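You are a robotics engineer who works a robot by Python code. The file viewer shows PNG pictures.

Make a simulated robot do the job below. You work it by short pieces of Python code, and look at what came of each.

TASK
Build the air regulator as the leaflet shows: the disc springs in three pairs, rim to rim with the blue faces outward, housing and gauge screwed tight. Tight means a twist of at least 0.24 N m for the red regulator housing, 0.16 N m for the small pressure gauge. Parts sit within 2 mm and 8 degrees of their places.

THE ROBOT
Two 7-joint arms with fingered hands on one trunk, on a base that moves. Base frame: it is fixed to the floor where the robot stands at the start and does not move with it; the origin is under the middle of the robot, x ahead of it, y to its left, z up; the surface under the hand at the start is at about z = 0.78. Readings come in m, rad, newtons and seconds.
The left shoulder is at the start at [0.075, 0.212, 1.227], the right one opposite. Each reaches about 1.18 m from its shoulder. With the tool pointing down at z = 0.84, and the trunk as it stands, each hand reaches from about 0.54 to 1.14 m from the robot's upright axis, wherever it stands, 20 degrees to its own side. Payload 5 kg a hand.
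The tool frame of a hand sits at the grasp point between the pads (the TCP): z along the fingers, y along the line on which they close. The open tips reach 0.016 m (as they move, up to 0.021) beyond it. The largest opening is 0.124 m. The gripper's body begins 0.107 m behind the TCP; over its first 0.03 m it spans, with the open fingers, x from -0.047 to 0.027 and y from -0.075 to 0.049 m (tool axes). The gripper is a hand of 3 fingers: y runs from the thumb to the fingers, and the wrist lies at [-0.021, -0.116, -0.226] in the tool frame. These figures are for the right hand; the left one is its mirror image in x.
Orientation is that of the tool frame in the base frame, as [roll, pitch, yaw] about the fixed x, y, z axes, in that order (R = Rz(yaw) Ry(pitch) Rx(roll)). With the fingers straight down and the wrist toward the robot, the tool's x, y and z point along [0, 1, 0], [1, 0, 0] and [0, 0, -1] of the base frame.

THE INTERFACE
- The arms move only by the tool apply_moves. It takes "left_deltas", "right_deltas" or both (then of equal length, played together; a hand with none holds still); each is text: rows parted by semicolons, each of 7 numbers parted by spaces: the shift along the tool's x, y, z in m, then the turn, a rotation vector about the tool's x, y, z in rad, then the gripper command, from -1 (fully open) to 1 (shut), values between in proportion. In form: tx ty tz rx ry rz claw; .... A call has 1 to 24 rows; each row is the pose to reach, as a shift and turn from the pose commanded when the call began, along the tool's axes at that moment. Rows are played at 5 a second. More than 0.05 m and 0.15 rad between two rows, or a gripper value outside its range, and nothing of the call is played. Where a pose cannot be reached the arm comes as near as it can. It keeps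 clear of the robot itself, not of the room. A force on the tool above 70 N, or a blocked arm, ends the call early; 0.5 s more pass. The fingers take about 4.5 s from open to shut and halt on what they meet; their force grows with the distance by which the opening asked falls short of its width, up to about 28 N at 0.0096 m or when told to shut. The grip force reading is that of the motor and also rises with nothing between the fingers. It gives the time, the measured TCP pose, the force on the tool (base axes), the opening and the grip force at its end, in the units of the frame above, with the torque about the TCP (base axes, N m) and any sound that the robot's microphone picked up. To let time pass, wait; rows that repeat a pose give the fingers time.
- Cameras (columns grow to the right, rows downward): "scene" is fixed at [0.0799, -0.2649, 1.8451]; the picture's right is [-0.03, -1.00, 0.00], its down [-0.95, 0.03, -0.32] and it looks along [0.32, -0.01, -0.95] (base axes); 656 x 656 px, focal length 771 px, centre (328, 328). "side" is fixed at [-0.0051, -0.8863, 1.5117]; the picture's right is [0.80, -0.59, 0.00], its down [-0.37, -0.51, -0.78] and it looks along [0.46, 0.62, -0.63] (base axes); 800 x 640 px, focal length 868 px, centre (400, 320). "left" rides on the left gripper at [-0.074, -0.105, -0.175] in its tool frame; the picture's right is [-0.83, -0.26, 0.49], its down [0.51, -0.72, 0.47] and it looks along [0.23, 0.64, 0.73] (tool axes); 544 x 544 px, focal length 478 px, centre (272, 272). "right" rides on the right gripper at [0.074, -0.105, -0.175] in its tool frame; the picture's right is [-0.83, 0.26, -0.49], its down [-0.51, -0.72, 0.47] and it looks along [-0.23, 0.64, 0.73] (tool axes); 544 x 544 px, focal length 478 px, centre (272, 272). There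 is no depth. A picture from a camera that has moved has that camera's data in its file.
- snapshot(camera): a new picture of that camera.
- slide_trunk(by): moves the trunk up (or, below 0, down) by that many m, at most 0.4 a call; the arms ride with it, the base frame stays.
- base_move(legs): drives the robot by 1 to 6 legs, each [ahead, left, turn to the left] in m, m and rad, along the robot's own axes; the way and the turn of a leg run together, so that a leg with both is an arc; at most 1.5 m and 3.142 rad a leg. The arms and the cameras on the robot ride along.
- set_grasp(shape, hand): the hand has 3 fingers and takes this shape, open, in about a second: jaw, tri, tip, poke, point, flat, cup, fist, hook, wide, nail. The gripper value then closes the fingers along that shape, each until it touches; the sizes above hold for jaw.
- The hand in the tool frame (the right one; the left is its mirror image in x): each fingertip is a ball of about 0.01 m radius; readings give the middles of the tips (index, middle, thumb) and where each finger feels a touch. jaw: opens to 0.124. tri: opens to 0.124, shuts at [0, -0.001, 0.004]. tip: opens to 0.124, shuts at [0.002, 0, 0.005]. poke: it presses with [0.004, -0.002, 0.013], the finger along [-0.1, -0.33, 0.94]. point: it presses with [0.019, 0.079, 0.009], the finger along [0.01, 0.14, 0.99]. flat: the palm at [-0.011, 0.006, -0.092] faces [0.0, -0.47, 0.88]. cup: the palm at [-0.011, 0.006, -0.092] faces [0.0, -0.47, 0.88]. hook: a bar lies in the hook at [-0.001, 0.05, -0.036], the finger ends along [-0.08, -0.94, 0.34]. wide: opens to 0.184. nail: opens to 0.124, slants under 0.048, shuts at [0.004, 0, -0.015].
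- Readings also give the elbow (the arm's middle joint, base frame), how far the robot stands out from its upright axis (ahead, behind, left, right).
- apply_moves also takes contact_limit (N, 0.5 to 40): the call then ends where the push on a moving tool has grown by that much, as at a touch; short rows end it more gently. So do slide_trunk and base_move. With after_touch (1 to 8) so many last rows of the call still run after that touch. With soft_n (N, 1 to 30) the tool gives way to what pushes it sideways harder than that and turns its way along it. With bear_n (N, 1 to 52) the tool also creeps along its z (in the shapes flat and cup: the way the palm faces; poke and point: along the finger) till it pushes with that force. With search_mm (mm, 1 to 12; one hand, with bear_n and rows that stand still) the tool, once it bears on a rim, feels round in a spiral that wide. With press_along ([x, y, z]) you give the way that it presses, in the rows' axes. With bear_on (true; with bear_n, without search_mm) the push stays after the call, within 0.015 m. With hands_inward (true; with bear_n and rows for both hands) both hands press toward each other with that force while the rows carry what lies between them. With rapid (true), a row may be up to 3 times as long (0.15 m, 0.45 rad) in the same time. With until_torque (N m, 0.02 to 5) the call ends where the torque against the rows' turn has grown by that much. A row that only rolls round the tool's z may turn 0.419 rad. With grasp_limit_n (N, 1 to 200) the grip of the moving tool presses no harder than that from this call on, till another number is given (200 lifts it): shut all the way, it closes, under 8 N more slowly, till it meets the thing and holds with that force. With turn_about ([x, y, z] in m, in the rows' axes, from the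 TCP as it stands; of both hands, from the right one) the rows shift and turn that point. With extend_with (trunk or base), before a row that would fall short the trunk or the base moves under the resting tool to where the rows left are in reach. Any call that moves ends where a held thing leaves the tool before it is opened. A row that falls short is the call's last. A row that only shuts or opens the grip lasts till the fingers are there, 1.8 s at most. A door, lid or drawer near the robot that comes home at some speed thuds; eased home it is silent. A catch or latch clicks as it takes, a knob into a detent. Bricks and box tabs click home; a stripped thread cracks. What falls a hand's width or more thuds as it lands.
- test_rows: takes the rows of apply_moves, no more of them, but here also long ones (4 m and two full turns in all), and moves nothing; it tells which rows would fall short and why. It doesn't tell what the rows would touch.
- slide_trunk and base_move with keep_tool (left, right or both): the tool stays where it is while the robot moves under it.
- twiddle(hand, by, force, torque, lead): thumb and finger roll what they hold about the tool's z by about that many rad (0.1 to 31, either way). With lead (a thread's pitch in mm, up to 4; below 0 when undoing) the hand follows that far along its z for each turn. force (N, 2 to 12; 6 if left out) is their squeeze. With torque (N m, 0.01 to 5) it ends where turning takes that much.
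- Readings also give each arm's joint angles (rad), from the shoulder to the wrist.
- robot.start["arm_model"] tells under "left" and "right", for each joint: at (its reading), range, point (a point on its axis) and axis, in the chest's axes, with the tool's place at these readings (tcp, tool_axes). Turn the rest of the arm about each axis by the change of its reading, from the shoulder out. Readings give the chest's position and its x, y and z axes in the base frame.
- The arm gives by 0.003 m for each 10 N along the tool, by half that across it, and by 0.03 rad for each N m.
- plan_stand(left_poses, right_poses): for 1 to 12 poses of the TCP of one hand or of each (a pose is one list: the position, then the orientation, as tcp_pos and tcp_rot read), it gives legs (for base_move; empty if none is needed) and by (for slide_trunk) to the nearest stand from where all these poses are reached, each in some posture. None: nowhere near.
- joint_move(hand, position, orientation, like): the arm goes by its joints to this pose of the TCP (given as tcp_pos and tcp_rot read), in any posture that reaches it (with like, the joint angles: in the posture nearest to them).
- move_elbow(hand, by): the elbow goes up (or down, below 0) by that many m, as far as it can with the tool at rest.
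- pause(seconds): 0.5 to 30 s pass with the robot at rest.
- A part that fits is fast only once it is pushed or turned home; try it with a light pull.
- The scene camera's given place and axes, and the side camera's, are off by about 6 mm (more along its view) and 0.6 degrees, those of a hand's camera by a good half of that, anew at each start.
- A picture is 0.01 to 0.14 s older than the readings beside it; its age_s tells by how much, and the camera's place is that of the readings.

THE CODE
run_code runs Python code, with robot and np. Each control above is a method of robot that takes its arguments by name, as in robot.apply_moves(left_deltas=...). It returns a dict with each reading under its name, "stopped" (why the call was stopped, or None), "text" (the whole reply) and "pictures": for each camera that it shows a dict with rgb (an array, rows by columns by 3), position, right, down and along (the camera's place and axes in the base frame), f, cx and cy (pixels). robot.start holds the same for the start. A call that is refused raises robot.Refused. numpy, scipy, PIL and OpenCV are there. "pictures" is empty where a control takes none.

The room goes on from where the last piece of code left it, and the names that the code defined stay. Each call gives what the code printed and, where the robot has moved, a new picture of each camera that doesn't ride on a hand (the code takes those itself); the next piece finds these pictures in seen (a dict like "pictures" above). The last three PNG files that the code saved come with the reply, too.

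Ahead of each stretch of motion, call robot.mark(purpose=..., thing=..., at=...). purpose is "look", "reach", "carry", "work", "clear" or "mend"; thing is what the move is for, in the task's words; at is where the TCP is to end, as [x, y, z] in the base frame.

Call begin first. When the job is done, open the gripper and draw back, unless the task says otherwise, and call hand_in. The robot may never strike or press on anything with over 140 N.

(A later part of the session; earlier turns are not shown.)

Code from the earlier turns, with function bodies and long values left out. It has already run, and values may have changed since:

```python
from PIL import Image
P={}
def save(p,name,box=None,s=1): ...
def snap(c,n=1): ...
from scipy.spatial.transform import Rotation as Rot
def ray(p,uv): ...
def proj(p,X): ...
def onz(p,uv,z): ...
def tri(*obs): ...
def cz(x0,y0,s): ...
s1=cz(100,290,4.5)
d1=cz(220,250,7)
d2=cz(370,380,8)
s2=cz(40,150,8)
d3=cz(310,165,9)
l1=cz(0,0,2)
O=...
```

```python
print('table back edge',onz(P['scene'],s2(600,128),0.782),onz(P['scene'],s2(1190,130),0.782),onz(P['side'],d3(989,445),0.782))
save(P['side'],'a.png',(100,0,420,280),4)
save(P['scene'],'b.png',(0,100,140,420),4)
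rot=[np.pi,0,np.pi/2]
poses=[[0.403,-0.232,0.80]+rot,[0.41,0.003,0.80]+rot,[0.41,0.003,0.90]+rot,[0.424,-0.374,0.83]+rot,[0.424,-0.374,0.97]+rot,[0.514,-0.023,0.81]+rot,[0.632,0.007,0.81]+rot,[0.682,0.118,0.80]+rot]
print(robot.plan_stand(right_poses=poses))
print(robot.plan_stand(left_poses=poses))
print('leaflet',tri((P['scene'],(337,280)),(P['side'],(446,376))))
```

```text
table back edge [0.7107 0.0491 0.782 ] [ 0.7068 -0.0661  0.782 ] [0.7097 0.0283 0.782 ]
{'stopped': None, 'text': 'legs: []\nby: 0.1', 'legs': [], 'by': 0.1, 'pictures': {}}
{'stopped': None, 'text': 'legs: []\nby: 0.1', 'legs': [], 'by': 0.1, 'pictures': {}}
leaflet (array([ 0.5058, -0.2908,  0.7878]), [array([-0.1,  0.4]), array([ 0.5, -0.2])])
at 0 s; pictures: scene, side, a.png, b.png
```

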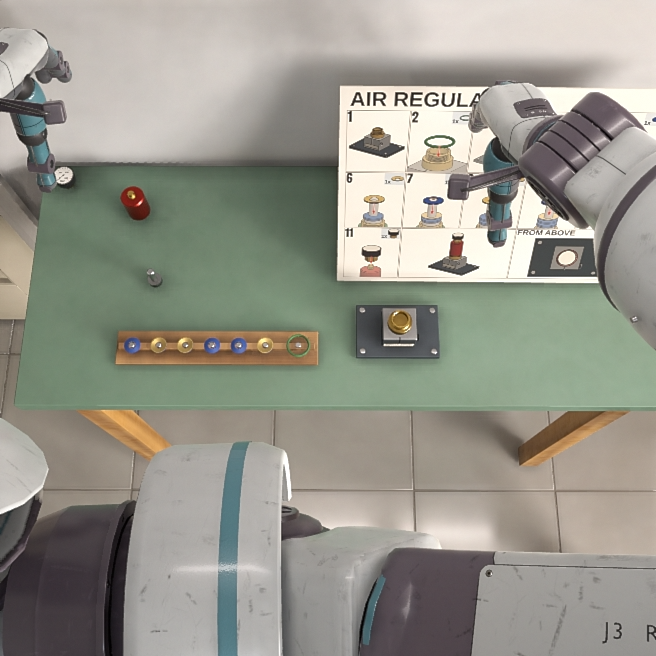

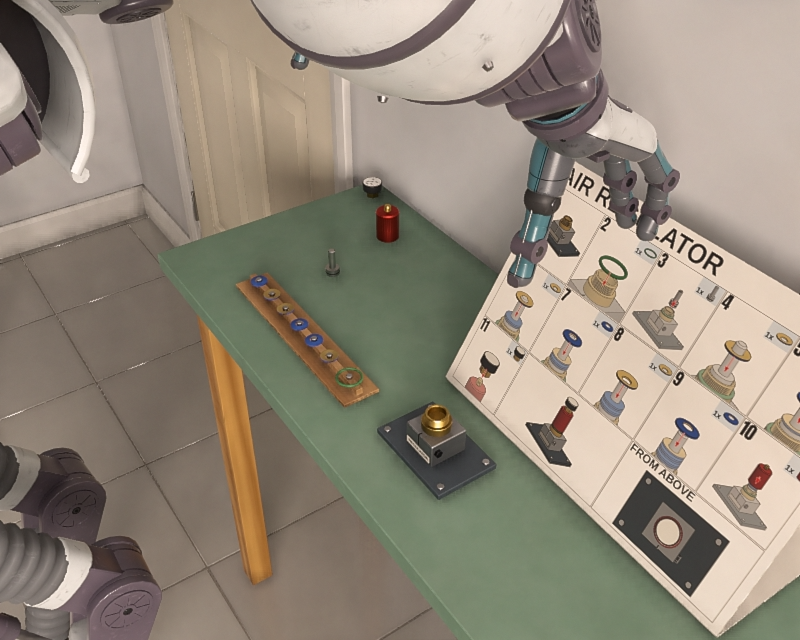

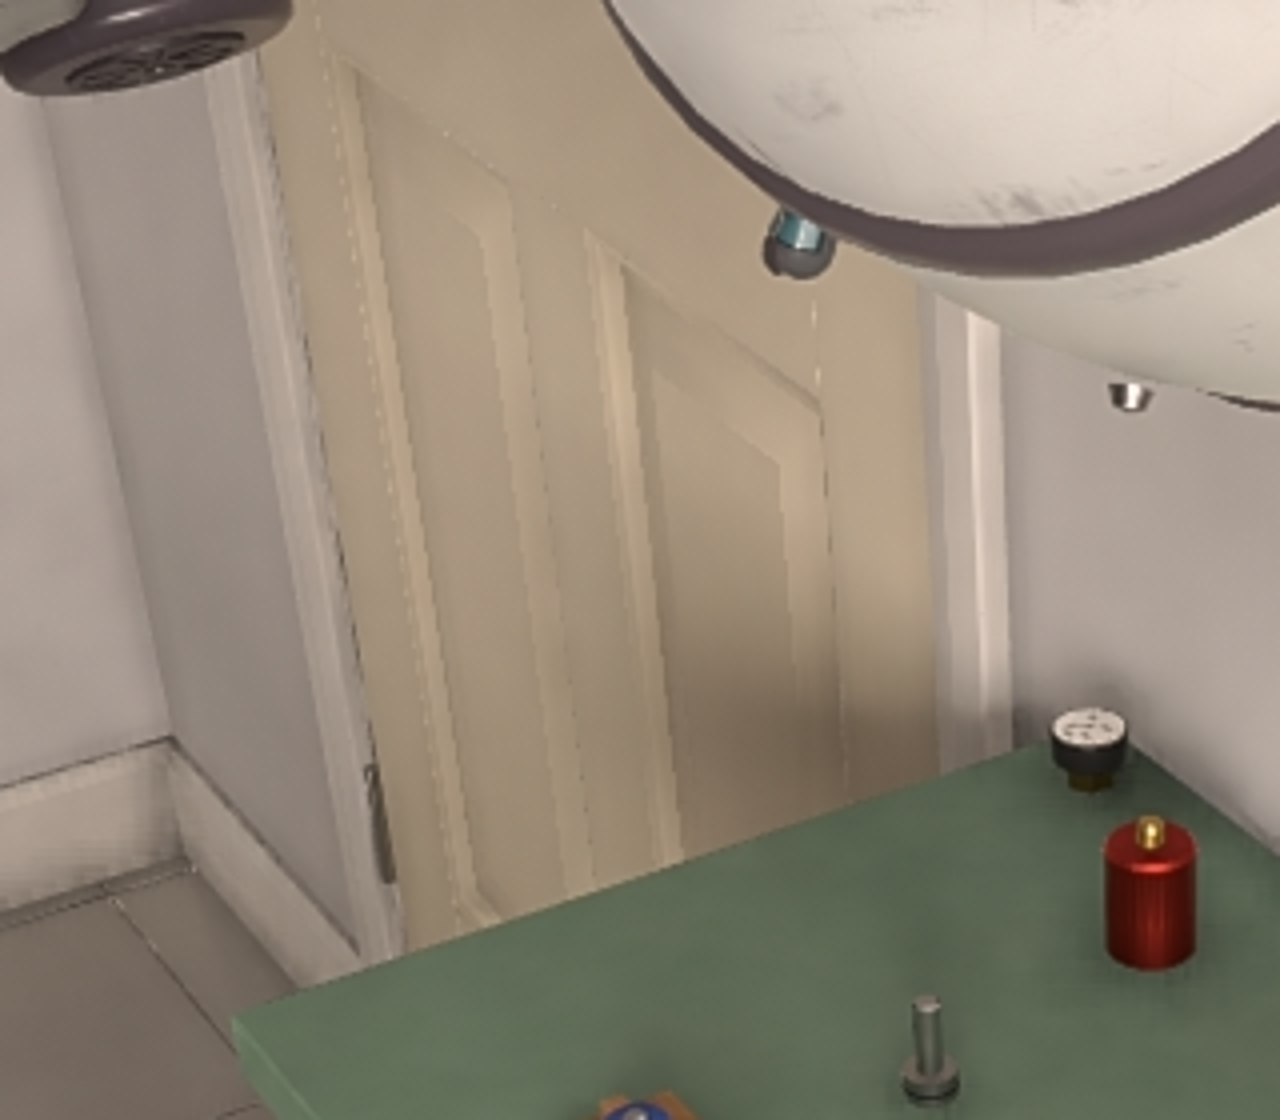

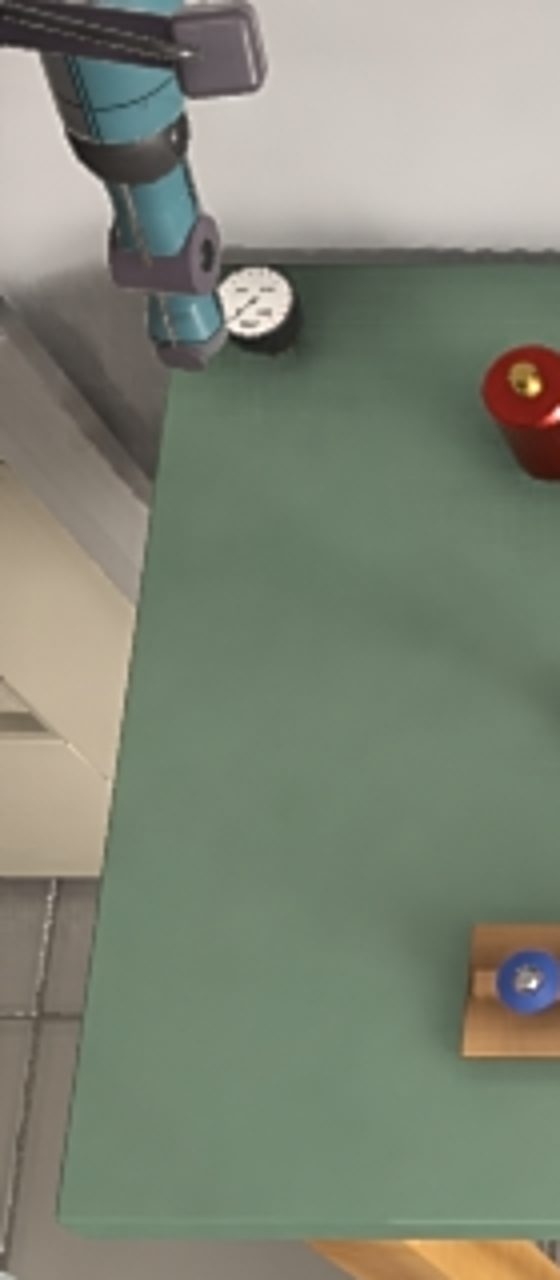

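```python
print('door bottom',onz(P['scene'],(12.5,100+877/4),0),'skirting',onz(P['side'],(100+190/4,868/4),0),onz(P['side'],(100+300/4,990/4),0))
print('leaflet top',onz(P['scene'],(340,86),0.95), tri((P['scene'],(339.5,86)),(P['right'],(92.5,50.5))))
R0=Rot.from_euler('xyz',[np.pi,0,np.pi/2]).as_matrix()
def Rof(r,h='right'): return Rot.from_euler('xyz',r[h+'_tcp_rot']).as_matrix()
def rowstr(p0,Ra,poses):
    out=[]
    for p,R,g in poses:
        t=Ra.T@(np.asarray(p)-p0); rv=Rot.from_matrix(Ra.T@R).as_rotvec()
        out.append(' '.join('%.5f'%v for v in [*t,*rv,g]))
    return '; '.join(out)
S=robot.start
way=[[0.40,-0.23,0.90],[0.403,-0.232,0.80],[0.403,-0.232,0.88],[0.424,-0.374,0.88],[0.424,-0.374,0.83],[0.424,-0.374,0.95],[0.514,-0.023,0.9],[0.514,-0.023,0.81],[0.424,-0.374,0.9],[0.41,0.003,0.88],[0.41,0.003,0.80],[0.424,-0.374,0.9],[0.632,0.007,0.81],[0.682,0.118,0.80]]
for sh in [(0,0),(-0.1,0),(-0.2,0),(-0.25,0),(-0.2,0.1),(-0.3,0.1)]:
    ps=[(np.array(w)-[sh[0],sh[1],0],R0,0) for w in way]
    r=robot.test_rows(right_deltas=rowstr(np.array(S['right_tcp_pos']),Rof(S),ps))
    print(sh,r['text'][:900])
```

```text
door bottom [0.7419 0.5143 0.    ] skirting [0.758  1.5198 0.    ] [0.7541 1.3059 0.    ]
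leaflet top [ 0.726  -0.3007  0.95  ] (array([ 0.6623, -0.2986,  1.0426]), [array([ 1.7, -2.2]), array([-5.4,  1.2])])
(0, 0) right hand would fall short: row 1, 2, 3, 4, 5, 6, 7, 8, 9, 10, 11, 12, 13, 14 (row 1: joint 4 at its end (1 is at the shoulder); short by 0.218 m and 0.0 rad; another posture of the arm reaches the last pose; with extend_with the robot looks for a place from which the rows are in reach)
right fingertips at the last pose, as now bent (base frame): [[0.755, 0.125, 0.795], [0.756, 0.1, 0.794], [0.612, 0.117, 0.797]]
(-0.1, 0) right hand would fall short: row 1, 2, 3, 10, 11, 13, 14 (row 1: joint 4 at its end (1 is at the shoulder); short by 0.144 m and 0.0 rad; another posture of the arm reaches the last pose; with extend_with the robot looks for a place from which the rows are in reach)
right fingertips at the last pose, as now bent (base frame): [[0.855, 0.125, 0.795], [0.856, 0.1, 0.794], [0.712, 0.116, 0.797]]
(-0.2, 0) right hand would fall short: row 14 (row 14: the arm would meet the other arm; short by 0.01 m and 0.0 rad; another posture of the arm reaches the last pose; with extend_with the robot looks for a place from which the rows are in reach)
right fingertips at the last pose, as now bent (base frame): [[0.955, 0.125, 0.795], [0.956, 0.1, 0.794], [0.812, 0.116, 0.797]]
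(-0.25, 0) every row is in reach
right fingertips at the last pose, as now bent (base frame): [[1.005, 0.125, 0.795], [1.006, 0.1, 0.794], [0.862, 0.116, 0.797]]
(-0.2, 0.1) every row is in reach
right fingertips at the last pose, as now bent (base frame): [[0.955, 0.025, 0.795], [0.956, 0.0, 0.794], [0.812, 0.016, 0.797]]
(-0.3, 0.1) every row is in reach
right fingertips at the last pose, as now bent (base frame): [[1.055, 0.025, 0.795], [1.056, 0.0, 0.794], [0.912, 0.016, 0.797]]
at 0 s; pictures: scene, side
```

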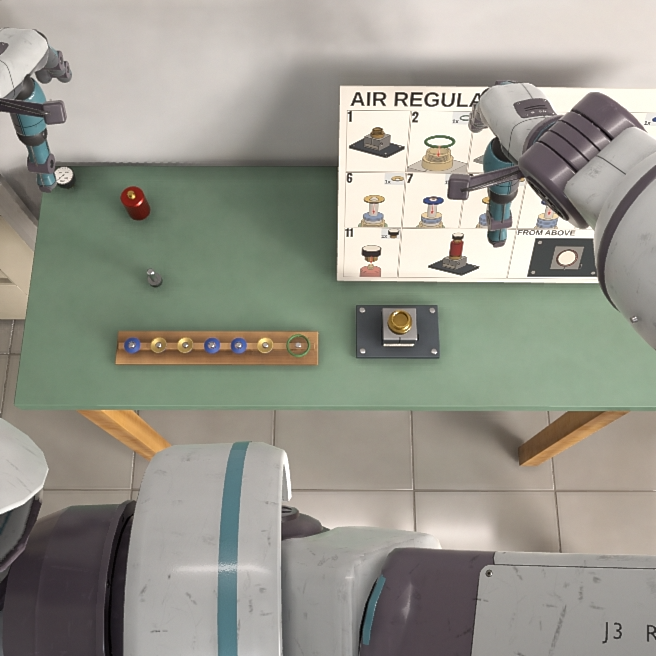

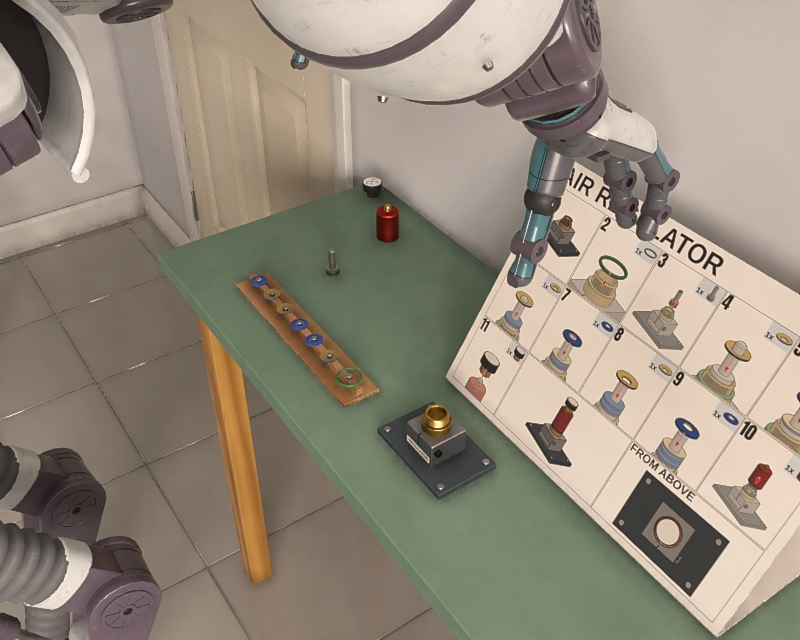

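```python
sh=(-0.24,0.15)
ps=[(np.array(w)-[sh[0],sh[1],0],R0,0) for w in way]
t=robot.test_rows(right_deltas=rowstr(np.array(S['right_tcp_pos']),Rof(S),ps))['text'];print(t)
P['left']=snap('left',4)
LOG=[dict(name='start',r=S,pics=dict(P))]
if 'every row' in t:
    robot.mark(purpose='reach',thing='green O-ring',at=[0.273,-0.314,1.073])
    r=robot.base_move(legs=[[-0.24,0.15,0]]);print(r['text'])
def look(name,cams=('right','side','scene'),n=4):
    e=dict(name=name,r=r,pics={c:snap(c,n) for c in cams}); LOG.append(e); return e['pics']
Q=look('stand',('right','side','scene','left'))
save(Q['right'],'a.png',s=2);save(Q['left'],'b.png',s=2)
print({c:Q[c]['position'] for c in Q})
```

```text
every row is in reach
right fingertips at the last pose, as now bent (base frame): [[0.995, -0.025, 0.795], [0.996, -0.05, 0.794], [0.852, -0.034, 0.797]]
clock: 1.8
left_tcp_pos: [0.3597, 0.1875, 1.0761]
left_tcp_rot: [3.137, 0.002, 1.571]
left_ft_force: [-0.4, 1.3, -0.1]
left_moment: [-0.04, -0.09, 0.03]
left_gripper_width: 0.1239
left_gripper_force: 0.0
left_shape: jaw
left_fingertips: [[-0.0091, 0.0717, 0.0047], [0.0163, 0.0715, 0.0049], [0.0004, -0.072, 0.0021]]
left_joint angles: [1.658, 0.565, -0.942, 2.299, 0.84, -2.009, 1.278]
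left_elbow: [0.2309, 0.5935, 1.0788]
right_tcp_pos: [0.2749, -0.3132, 1.0755]
right_tcp_rot: [3.136, 0.004, 1.572]
right_ft_force: [-1.1, 2.0, -0.4]
right_moment: [-0.05, -0.04, 0.0]
right_gripper_width: 0.1237
right_gripper_force: 0.1
right_shape: jaw
right_fingertips: [[0.0087, 0.0719, 0.0036], [-0.0165, 0.0712, 0.0045], [0.0003, -0.0718, 0.0017]]
right_joint angles: [0.752, 2.272, -0.518, 2.33, 1.494, -0.445, 0.756]
right_elbow: [-0.2079, -0.4395, 1.5212]
trunk travel left (down, up): [-0.421, 0.142]
robot x, y, heading: [-0.2373, 0.146, 0.003]
stands out: [0.692, 0.265, 0.537, 0.677]
chest position: [-0.1849, 0.1523, 1.2365]
chest axes: [[0.8829, 0.0002, -0.4695], [-0.0014, 1.0, -0.0023], [0.4695, 0.0027, 0.8829]]
{'right': array([ 0.1688, -0.2384,  1.2486]), 'side': array([-0.0051, -0.8863,  1.5117]), 'scene': array([ 0.0799, -0.2649,  1.8451]), 'left': array([0.2537, 0.1163, 1.2503])}
at 2 s; pictures: scene, side, a.png, b.png
```

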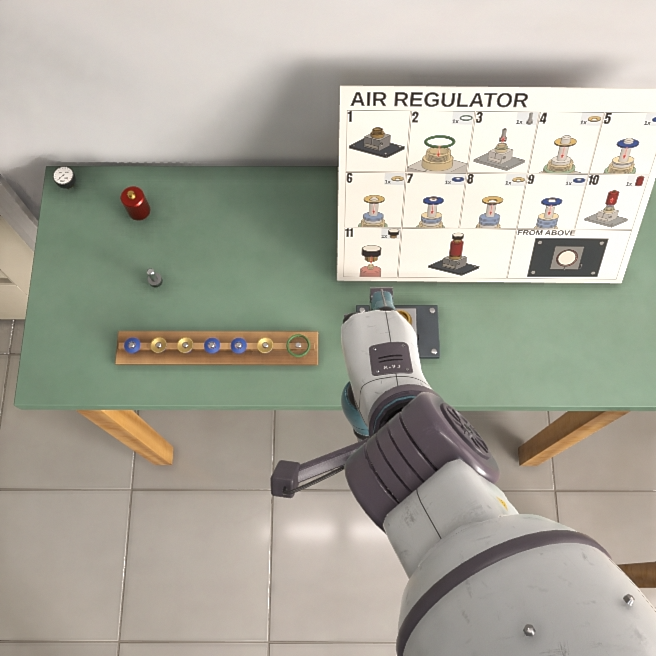

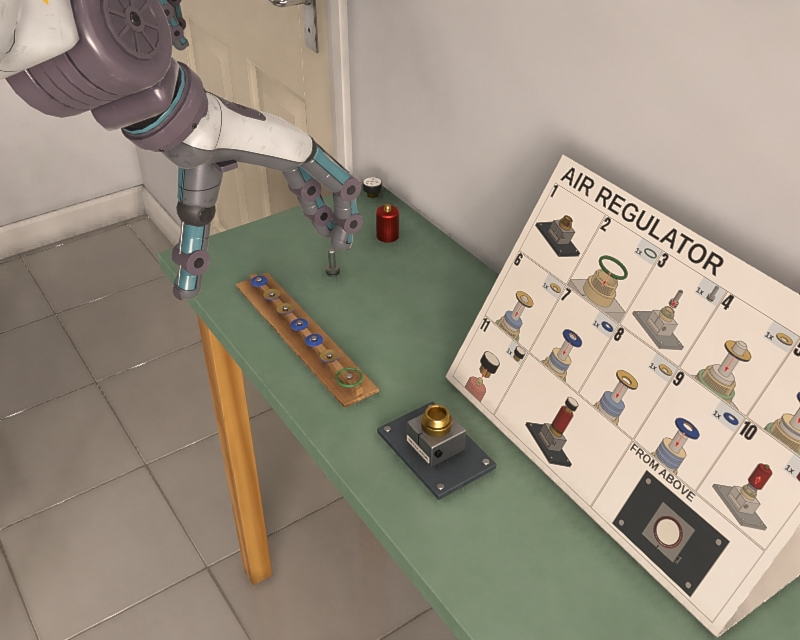

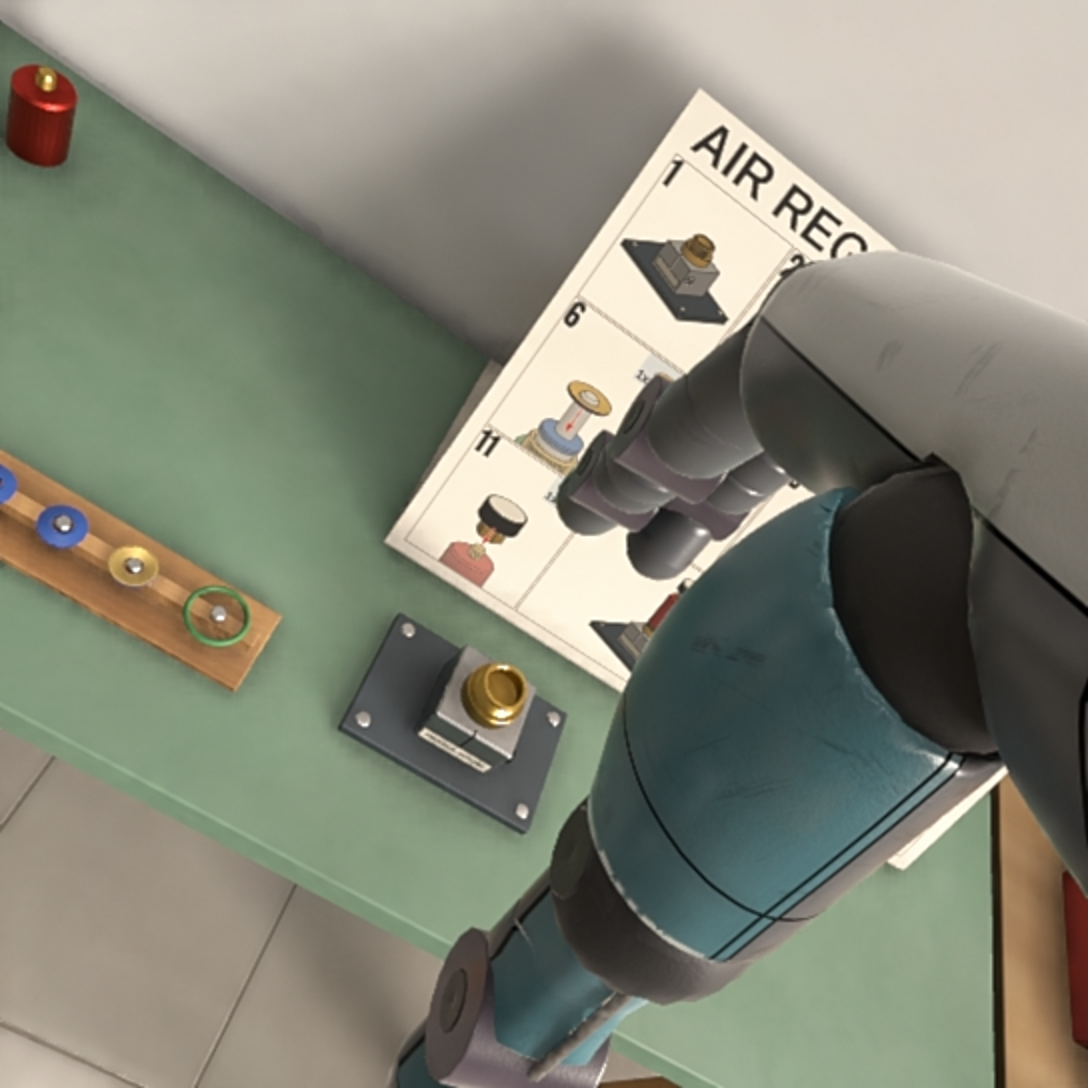

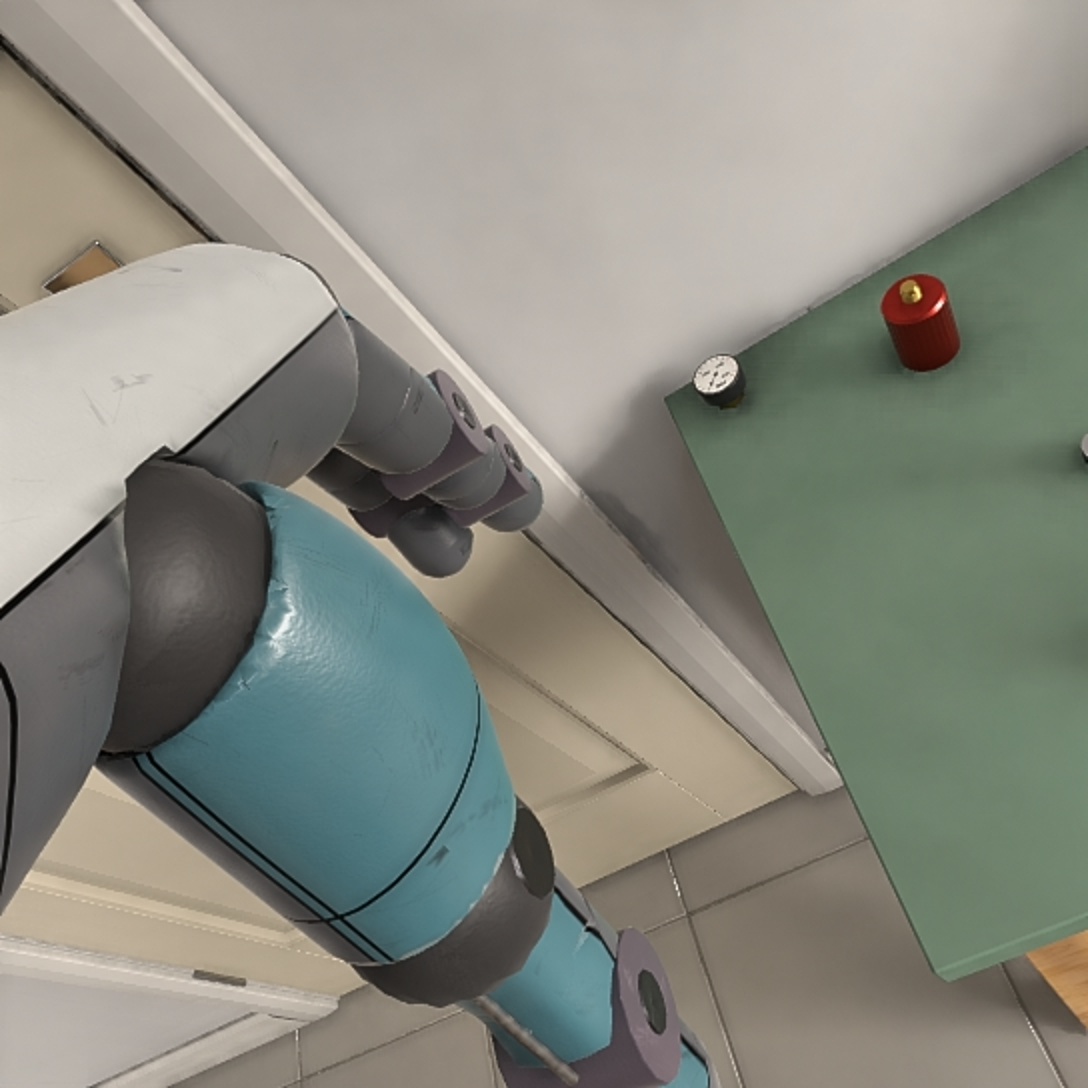

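```python
for i in range(3):
    s=robot.snapshot(camera='right'); print(s['text'], {k:v for k,v in s['pictures']['right'].items() if k!='rgb'})
for e in LOG:
    for h in ['right','left']:
        R=Rof(e['r'],h);p=e['pics'][h]
        print(h,R.T@(p['position']-e['r'][h+'_tcp_pos']),R.T@p['right'],R.T@p['down'],R.T@p['along'])
save(Q['scene'],'a.png',(335,85,656,285),5)
save(Q['right'],'b.png',(160,290,300,425),8)
save(Q['right'],'c.png',(0,220,150,350),8)
```

```text
taken {'position': array([ 0.1688, -0.2384,  1.2486]), 'right': array([ 0.2608, -0.8288,  0.4949]), 'down': array([-0.7198, -0.5086, -0.4725]), 'along': array([ 0.6433, -0.233 , -0.7293]), 'f': 478.0, 'cx': 272.0, 'cy': 272.0, 'age_s': 0.025}
taken {'position': array([ 0.1688, -0.2384,  1.2486]), 'right': array([ 0.2608, -0.8288,  0.4949]), 'down': array([-0.7198, -0.5086, -0.4725]), 'along': array([ 0.6433, -0.233 , -0.7293]), 'f': 478.0, 'cx': 272.0, 'cy': 272.0, 'age_s': 0.025}
taken {'position': array([ 0.1688, -0.2384,  1.2486]), 'right': array([ 0.2608, -0.8288,  0.4949]), 'down': array([-0.7198, -0.5086, -0.4725]), 'along': array([ 0.6433, -0.233 , -0.7293]), 'f': 478.0, 'cx': 272.0, 'cy': 272.0, 'age_s': 0.025}
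right [ 0.0726 -0.1028 -0.1735] [-0.8301  0.2606 -0.4931] [-0.5064 -0.7226  0.4706] [-0.2337  0.6404  0.7316]
left [-0.0737 -0.1048 -0.1743] [-0.8298 -0.2625  0.4927] [ 0.5077 -0.7218  0.4704] [0.232  0.6404 0.7321]
right [ 0.0742 -0.105  -0.174 ] [-0.8311  0.2625 -0.4901] [-0.5058 -0.7231  0.4705] [-0.2309  0.6389  0.7338]
left [-0.0715 -0.1052 -0.1745] [-0.8315 -0.2598  0.4912] [ 0.5048 -0.7226  0.4725] [0.2321 0.6407 0.7319]
at 2 s; pictures: a.png, b.png, c.png
```

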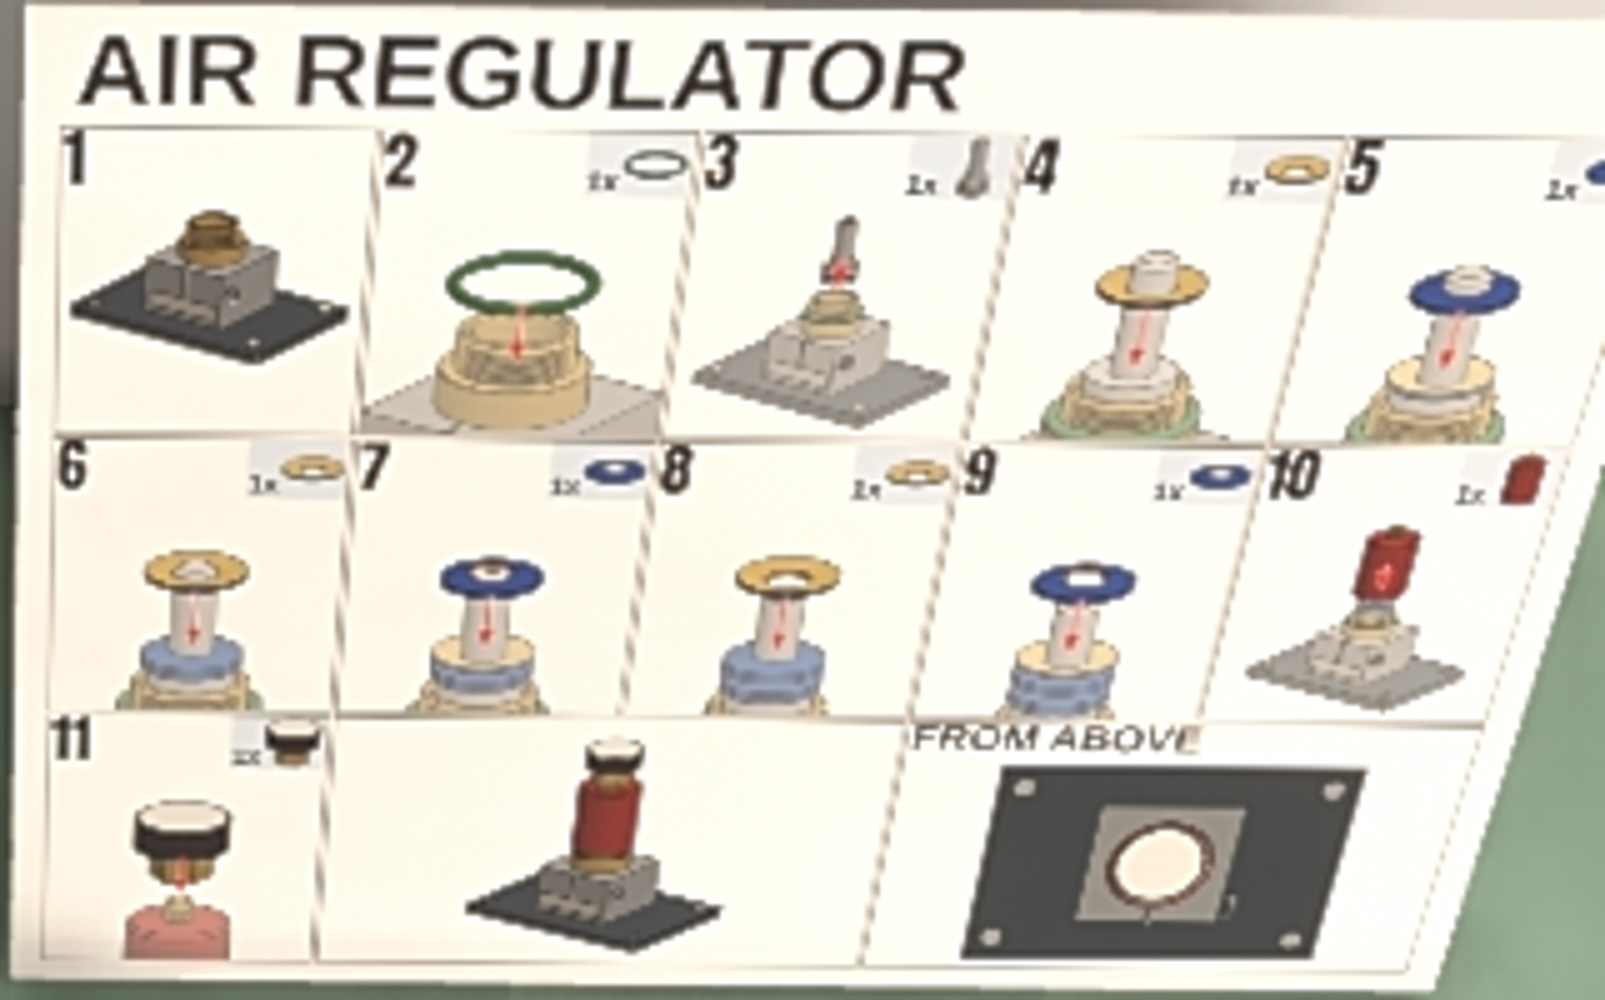

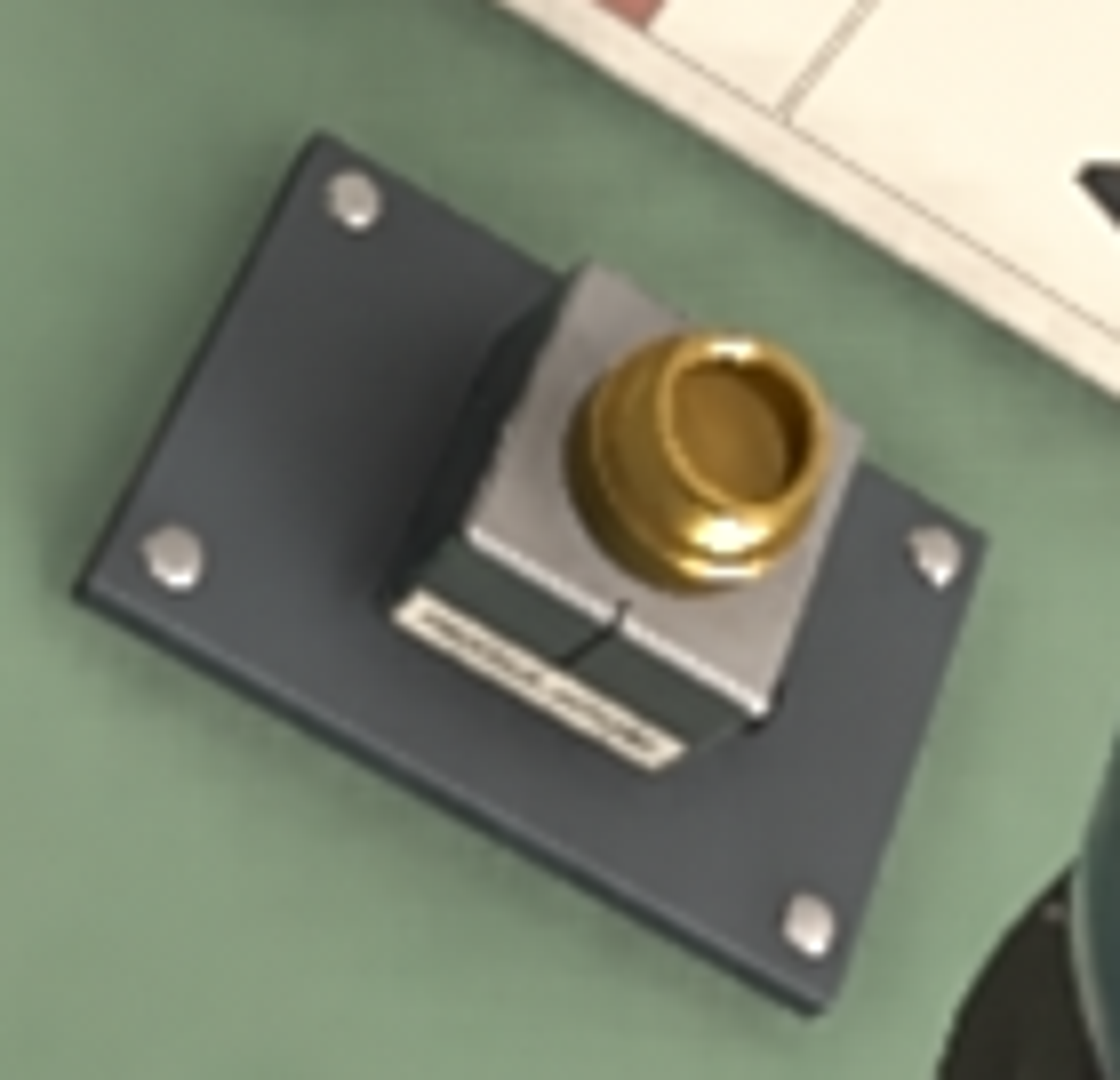

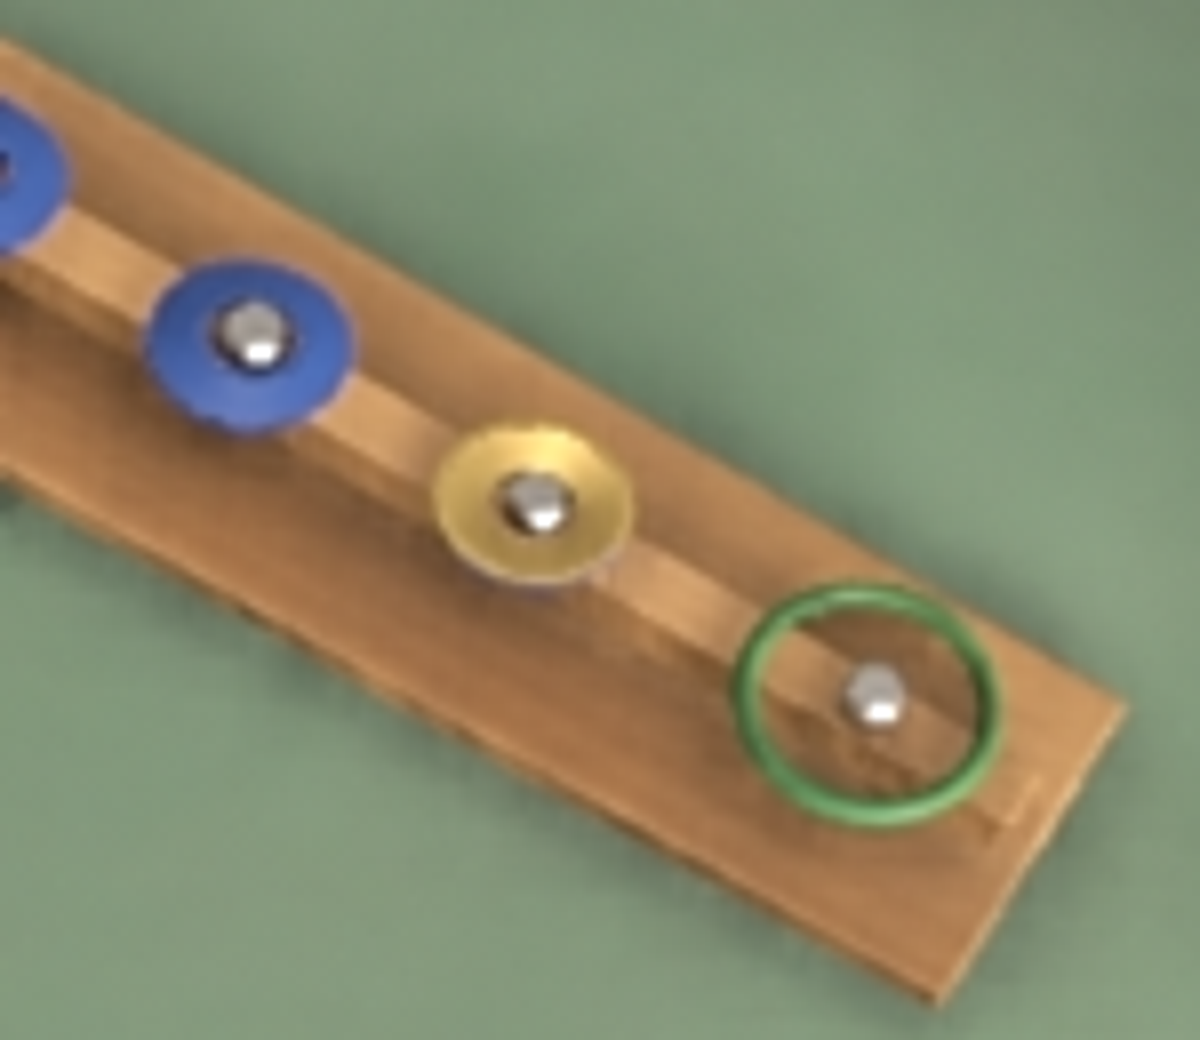

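```python
from scipy.spatial.transform import Slerp
from scipy.ndimage import gaussian_filter1d
CMD=dict(p=np.array([0.2748,-0.3130,1.0742]),R=Rot.from_euler('z',0.002).as_matrix()@R0,g=-1.0)
def G(w): return float(np.clip(1-w/0.062,-1,1))
def brief(r):
    print('\n'.join(l for l in r['text'].split('\n') if not l.startswith(('left_','trunk tr','robot x','stands','chest a'))))
def path(pts,n,blend=0.02):
    pts=np.array(pts,float); L=np.r_[0,np.cumsum(np.linalg.norm(np.diff(pts,axis=0),axis=1))]
    u=np.arange(1,n+1)/n
    a=min(0.5,2.5/n)
    s=np.where(u<a,u*u/(2*a),np.where(u>1-a,1-a-(1-u)**2/(2*a),u-a/2))/(1-a)
    if L[-1]<1e-6: return np.repeat(pts[-1:],n,0),s
    m=600; ss=np.linspace(0,L[-1],m); D=np.stack([np.interp(ss,L,pts[:,i]) for i in range(3)],1)
    if len(pts)>2:
        E=np.r_[2*D[0]-D[:0:-1],D,2*D[-1]-D[-2::-1]]
        D=gaussian_filter1d(E,blend/2/(L[-1]/m),axis=0)[m-1:2*m-1]
    return np.stack([np.interp(s*L[-1],ss,D[:,i]) for i in range(3)],1),s
def go(pts,R=None,g=None,n=None,step=0.03,blend=0.02,hold=0,gfrom=0,test=False,quiet=False,**kw):
    global r
    pts=np.atleast_2d(np.array(pts,float)); R=CMD['R'] if R is None else R; g=CMD['g'] if g is None else g
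    allp=np.r_[[CMD['p']],pts]; L=np.linalg.norm(np.diff(allp,axis=0),axis=1).sum()
    rv=Rot.from_matrix(CMD['R'].T@R).as_rotvec()
    if n is None: n=int(min(24-hold,max(np.ceil(L/step)+2,np.ceil(np.linalg.norm(rv)/0.12)+2)))
    X,s=path(allp,n,blend)
    poses=[(X[i],CMD['R']@Rot.from_rotvec(rv*s[i]).as_matrix(),g if i>=gfrom else CMD['g']) for i in range(n)]
    poses+=[poses[-1]]*hold
    rows=rowstr(CMD['p'],CMD['R'],poses)
    if test: print(robot.test_rows(right_deltas=rows)['text']); return
    r=robot.apply_moves(right_deltas=rows,**kw)
    CMD.update(p=pts[-1].copy(),R=R,g=g)
    if r['stopped']: print('STOPPED',r['stopped'])
    if not quiet: brief(r)
    print('cmd',CMD['p'],'meas-cmd',np.array(r['right_tcp_pos'])-CMD['p'])
    return r
T=[0.402,-0.231,0.865]
robot.mark(purpose='reach',thing='green O-ring',at=T)
go([[0.39,-0.238,0.93],T],g=G(0.046),n=15,blend=0.05)
Q=look('overring')
save(Q['right'],'a.png',s=2);save(Q['side'],'b.png',(270,240,430,420),6)
print(Q['right']['position'])
```

```text
clock: 5.1
right_tcp_pos: [0.4044, -0.2345, 0.8631]
right_tcp_rot: [-3.14, 0.001, 1.573]
right_ft_force: [-0.2, -0.5, -0.3]
right_moment: [0.01, 0.03, -0.01]
right_gripper_width: 0.0466
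right_gripper_force: 0.1
right_shape: jaw
right_fingertips: [[0.0078, 0.0323, 0.0053], [-0.0149, 0.0331, 0.0047], [-0.0005, -0.0341, 0.0032]]
right_joint angles: [-0.335, 2.007, 0.321, 2.128, 0.731, -0.646, 1.401]
right_elbow: [0.0192, -0.4932, 1.3457]
right joints allow a turn about the tool's z of: [2.094, -6.283]
chest position: [-0.1809, 0.1492, 1.2367]
cmd [ 0.402 -0.231  0.865] meas-cmd [ 0.0024 -0.0035 -0.0019]
[ 0.3009 -0.1602  1.0382]
at 5 s; pictures: scene, side, a.png, b.png
```

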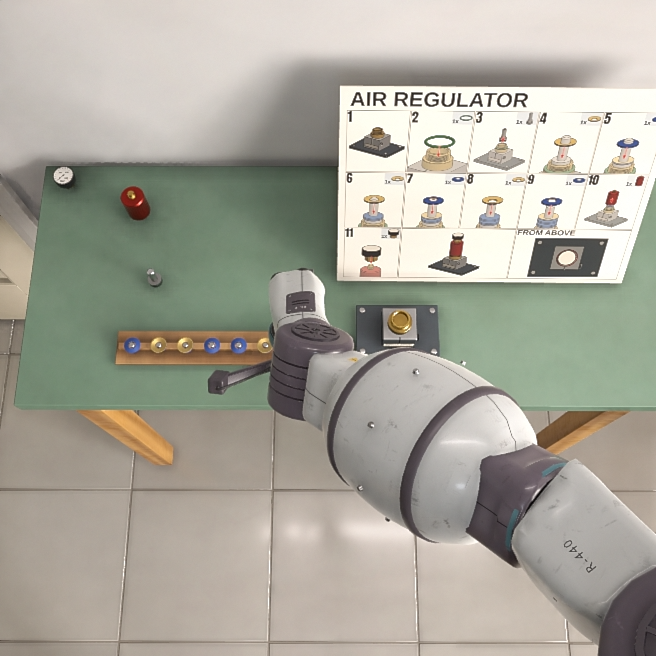

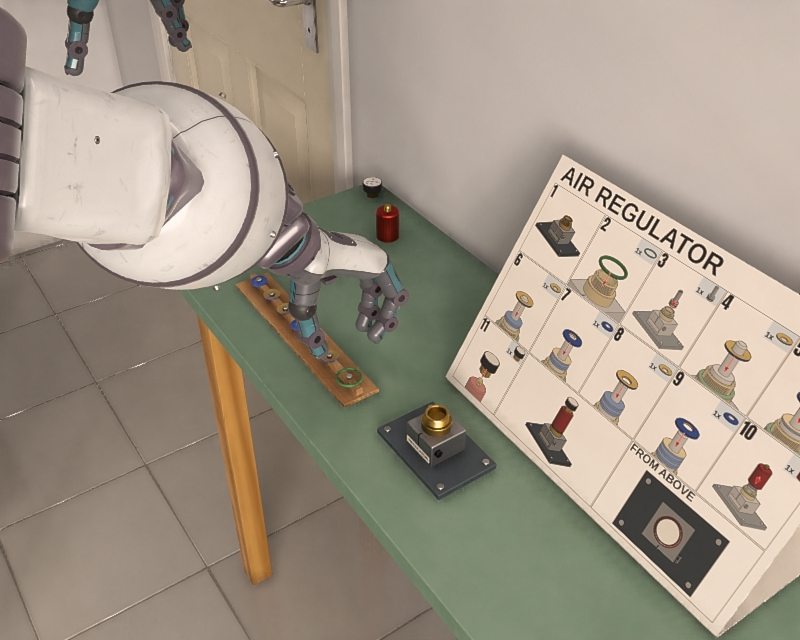

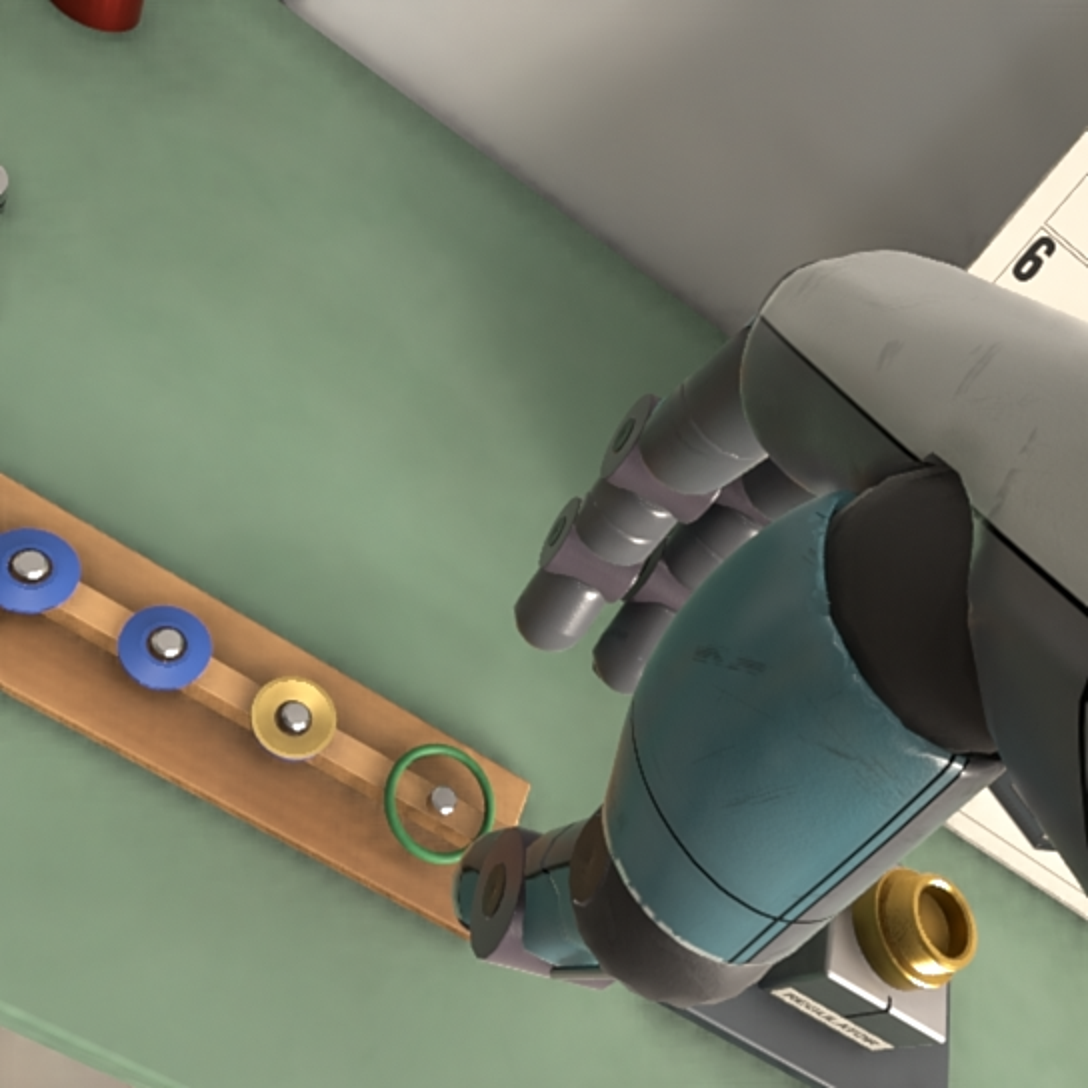

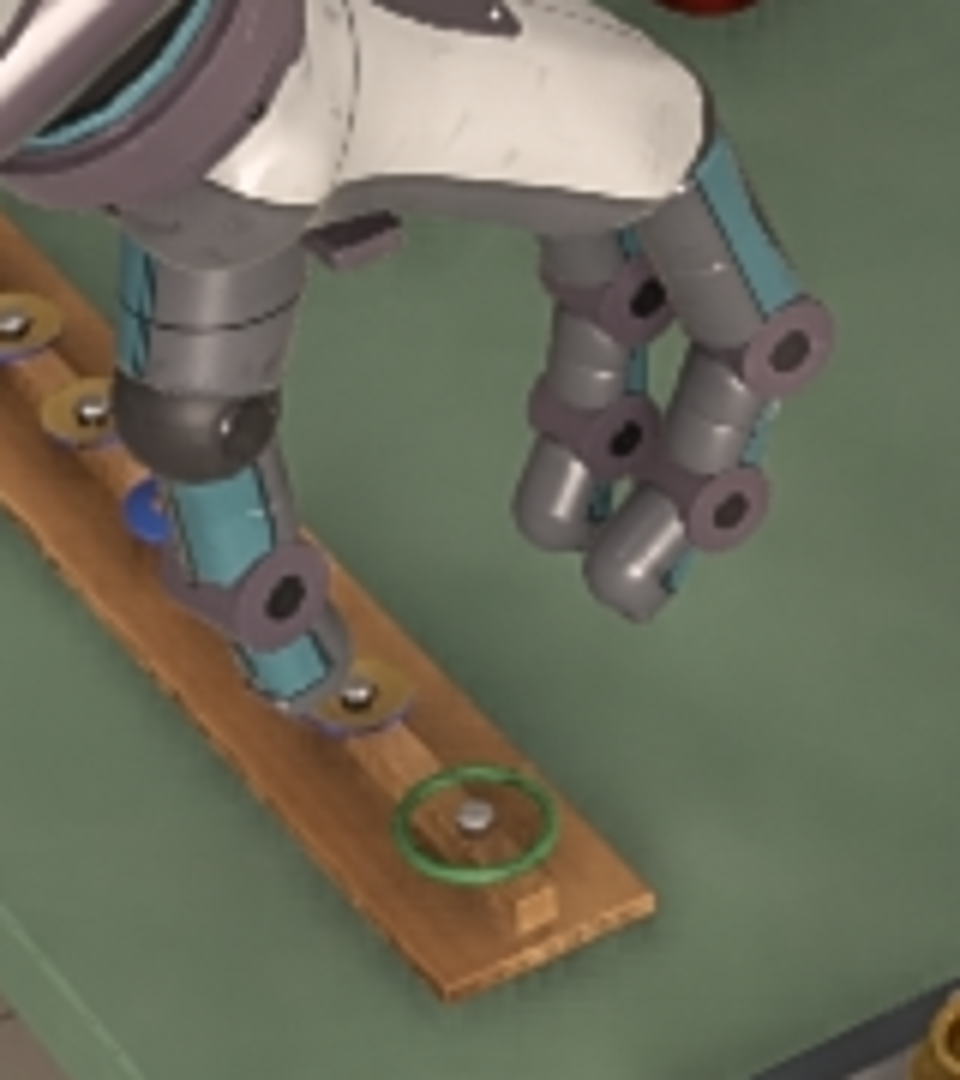

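```python
from PIL import ImageDraw
from scipy.ndimage import map_coordinates
def circ(c,rad,nrm=(0,0,1),n=72):
    nrm=np.array(nrm,float);nrm/=np.linalg.norm(nrm)
    a=np.cross([0,1,0],nrm);a/=np.linalg.norm(a);b=np.cross(nrm,a)
    t=np.linspace(0,2*np.pi,n,endpoint=False)
    return np.asarray(c)+rad*(np.outer(np.cos(t),a)+np.outer(np.sin(t),b))
def view(p,box,s,pts3=(),pts2=(),name=None,gamma=1):
    a=np.clip(np.asarray(p['rgb'],float),0,255); a=255*(a/255)**gamma
    box=[int(v) for v in box]
    im=Image.fromarray(a.astype(np.uint8)).crop(box); im=im.resize((int(im.width*s),int(im.height*s)),Image.BICUBIC)
    d=ImageDraw.Draw(im); cols=['red','cyan','yellow','magenta','white','lime','orange']
    for i,U in enumerate([proj(p,np.atleast_2d(X)) for X in pts3]+[np.atleast_2d(u) for u in pts2]):
        for u in U:
            x,y=(u[0]-box[0])*s,(u[1]-box[1])*s; d.ellipse([x-1.2,y-1.2,x+1.2,y+1.2],fill=cols[i%7])
    if name: im.save(name)
    return im
def cat(ims,name):
    W=sum(i.width for i in ims);H=max(i.height for i in ims);o=Image.new('RGB',(W,H));x=0
    for i in ims:o.paste(i,(x,0));x+=i.width
    o.save(name)
def tips(r): return np.array(r['right_tcp_pos'])+np.array(r['right_fingertips'])@Rof(r).T
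def balls(p,X,rad=0.01): return [circ(x,rad,x-p['position'],40) for x in X]
view(Q['right'],(180,270,340,490),6,balls(Q['right'],tips(r)),name='a.png')
view(Q['side'],(300,300,410,410),10,balls(Q['side'],tips(r)),name='b.png')
view(Q['right'],(370,380,544,544),6,name='c.png')
```

```text
at 5 s; pictures: a.png, b.png, c.png
```

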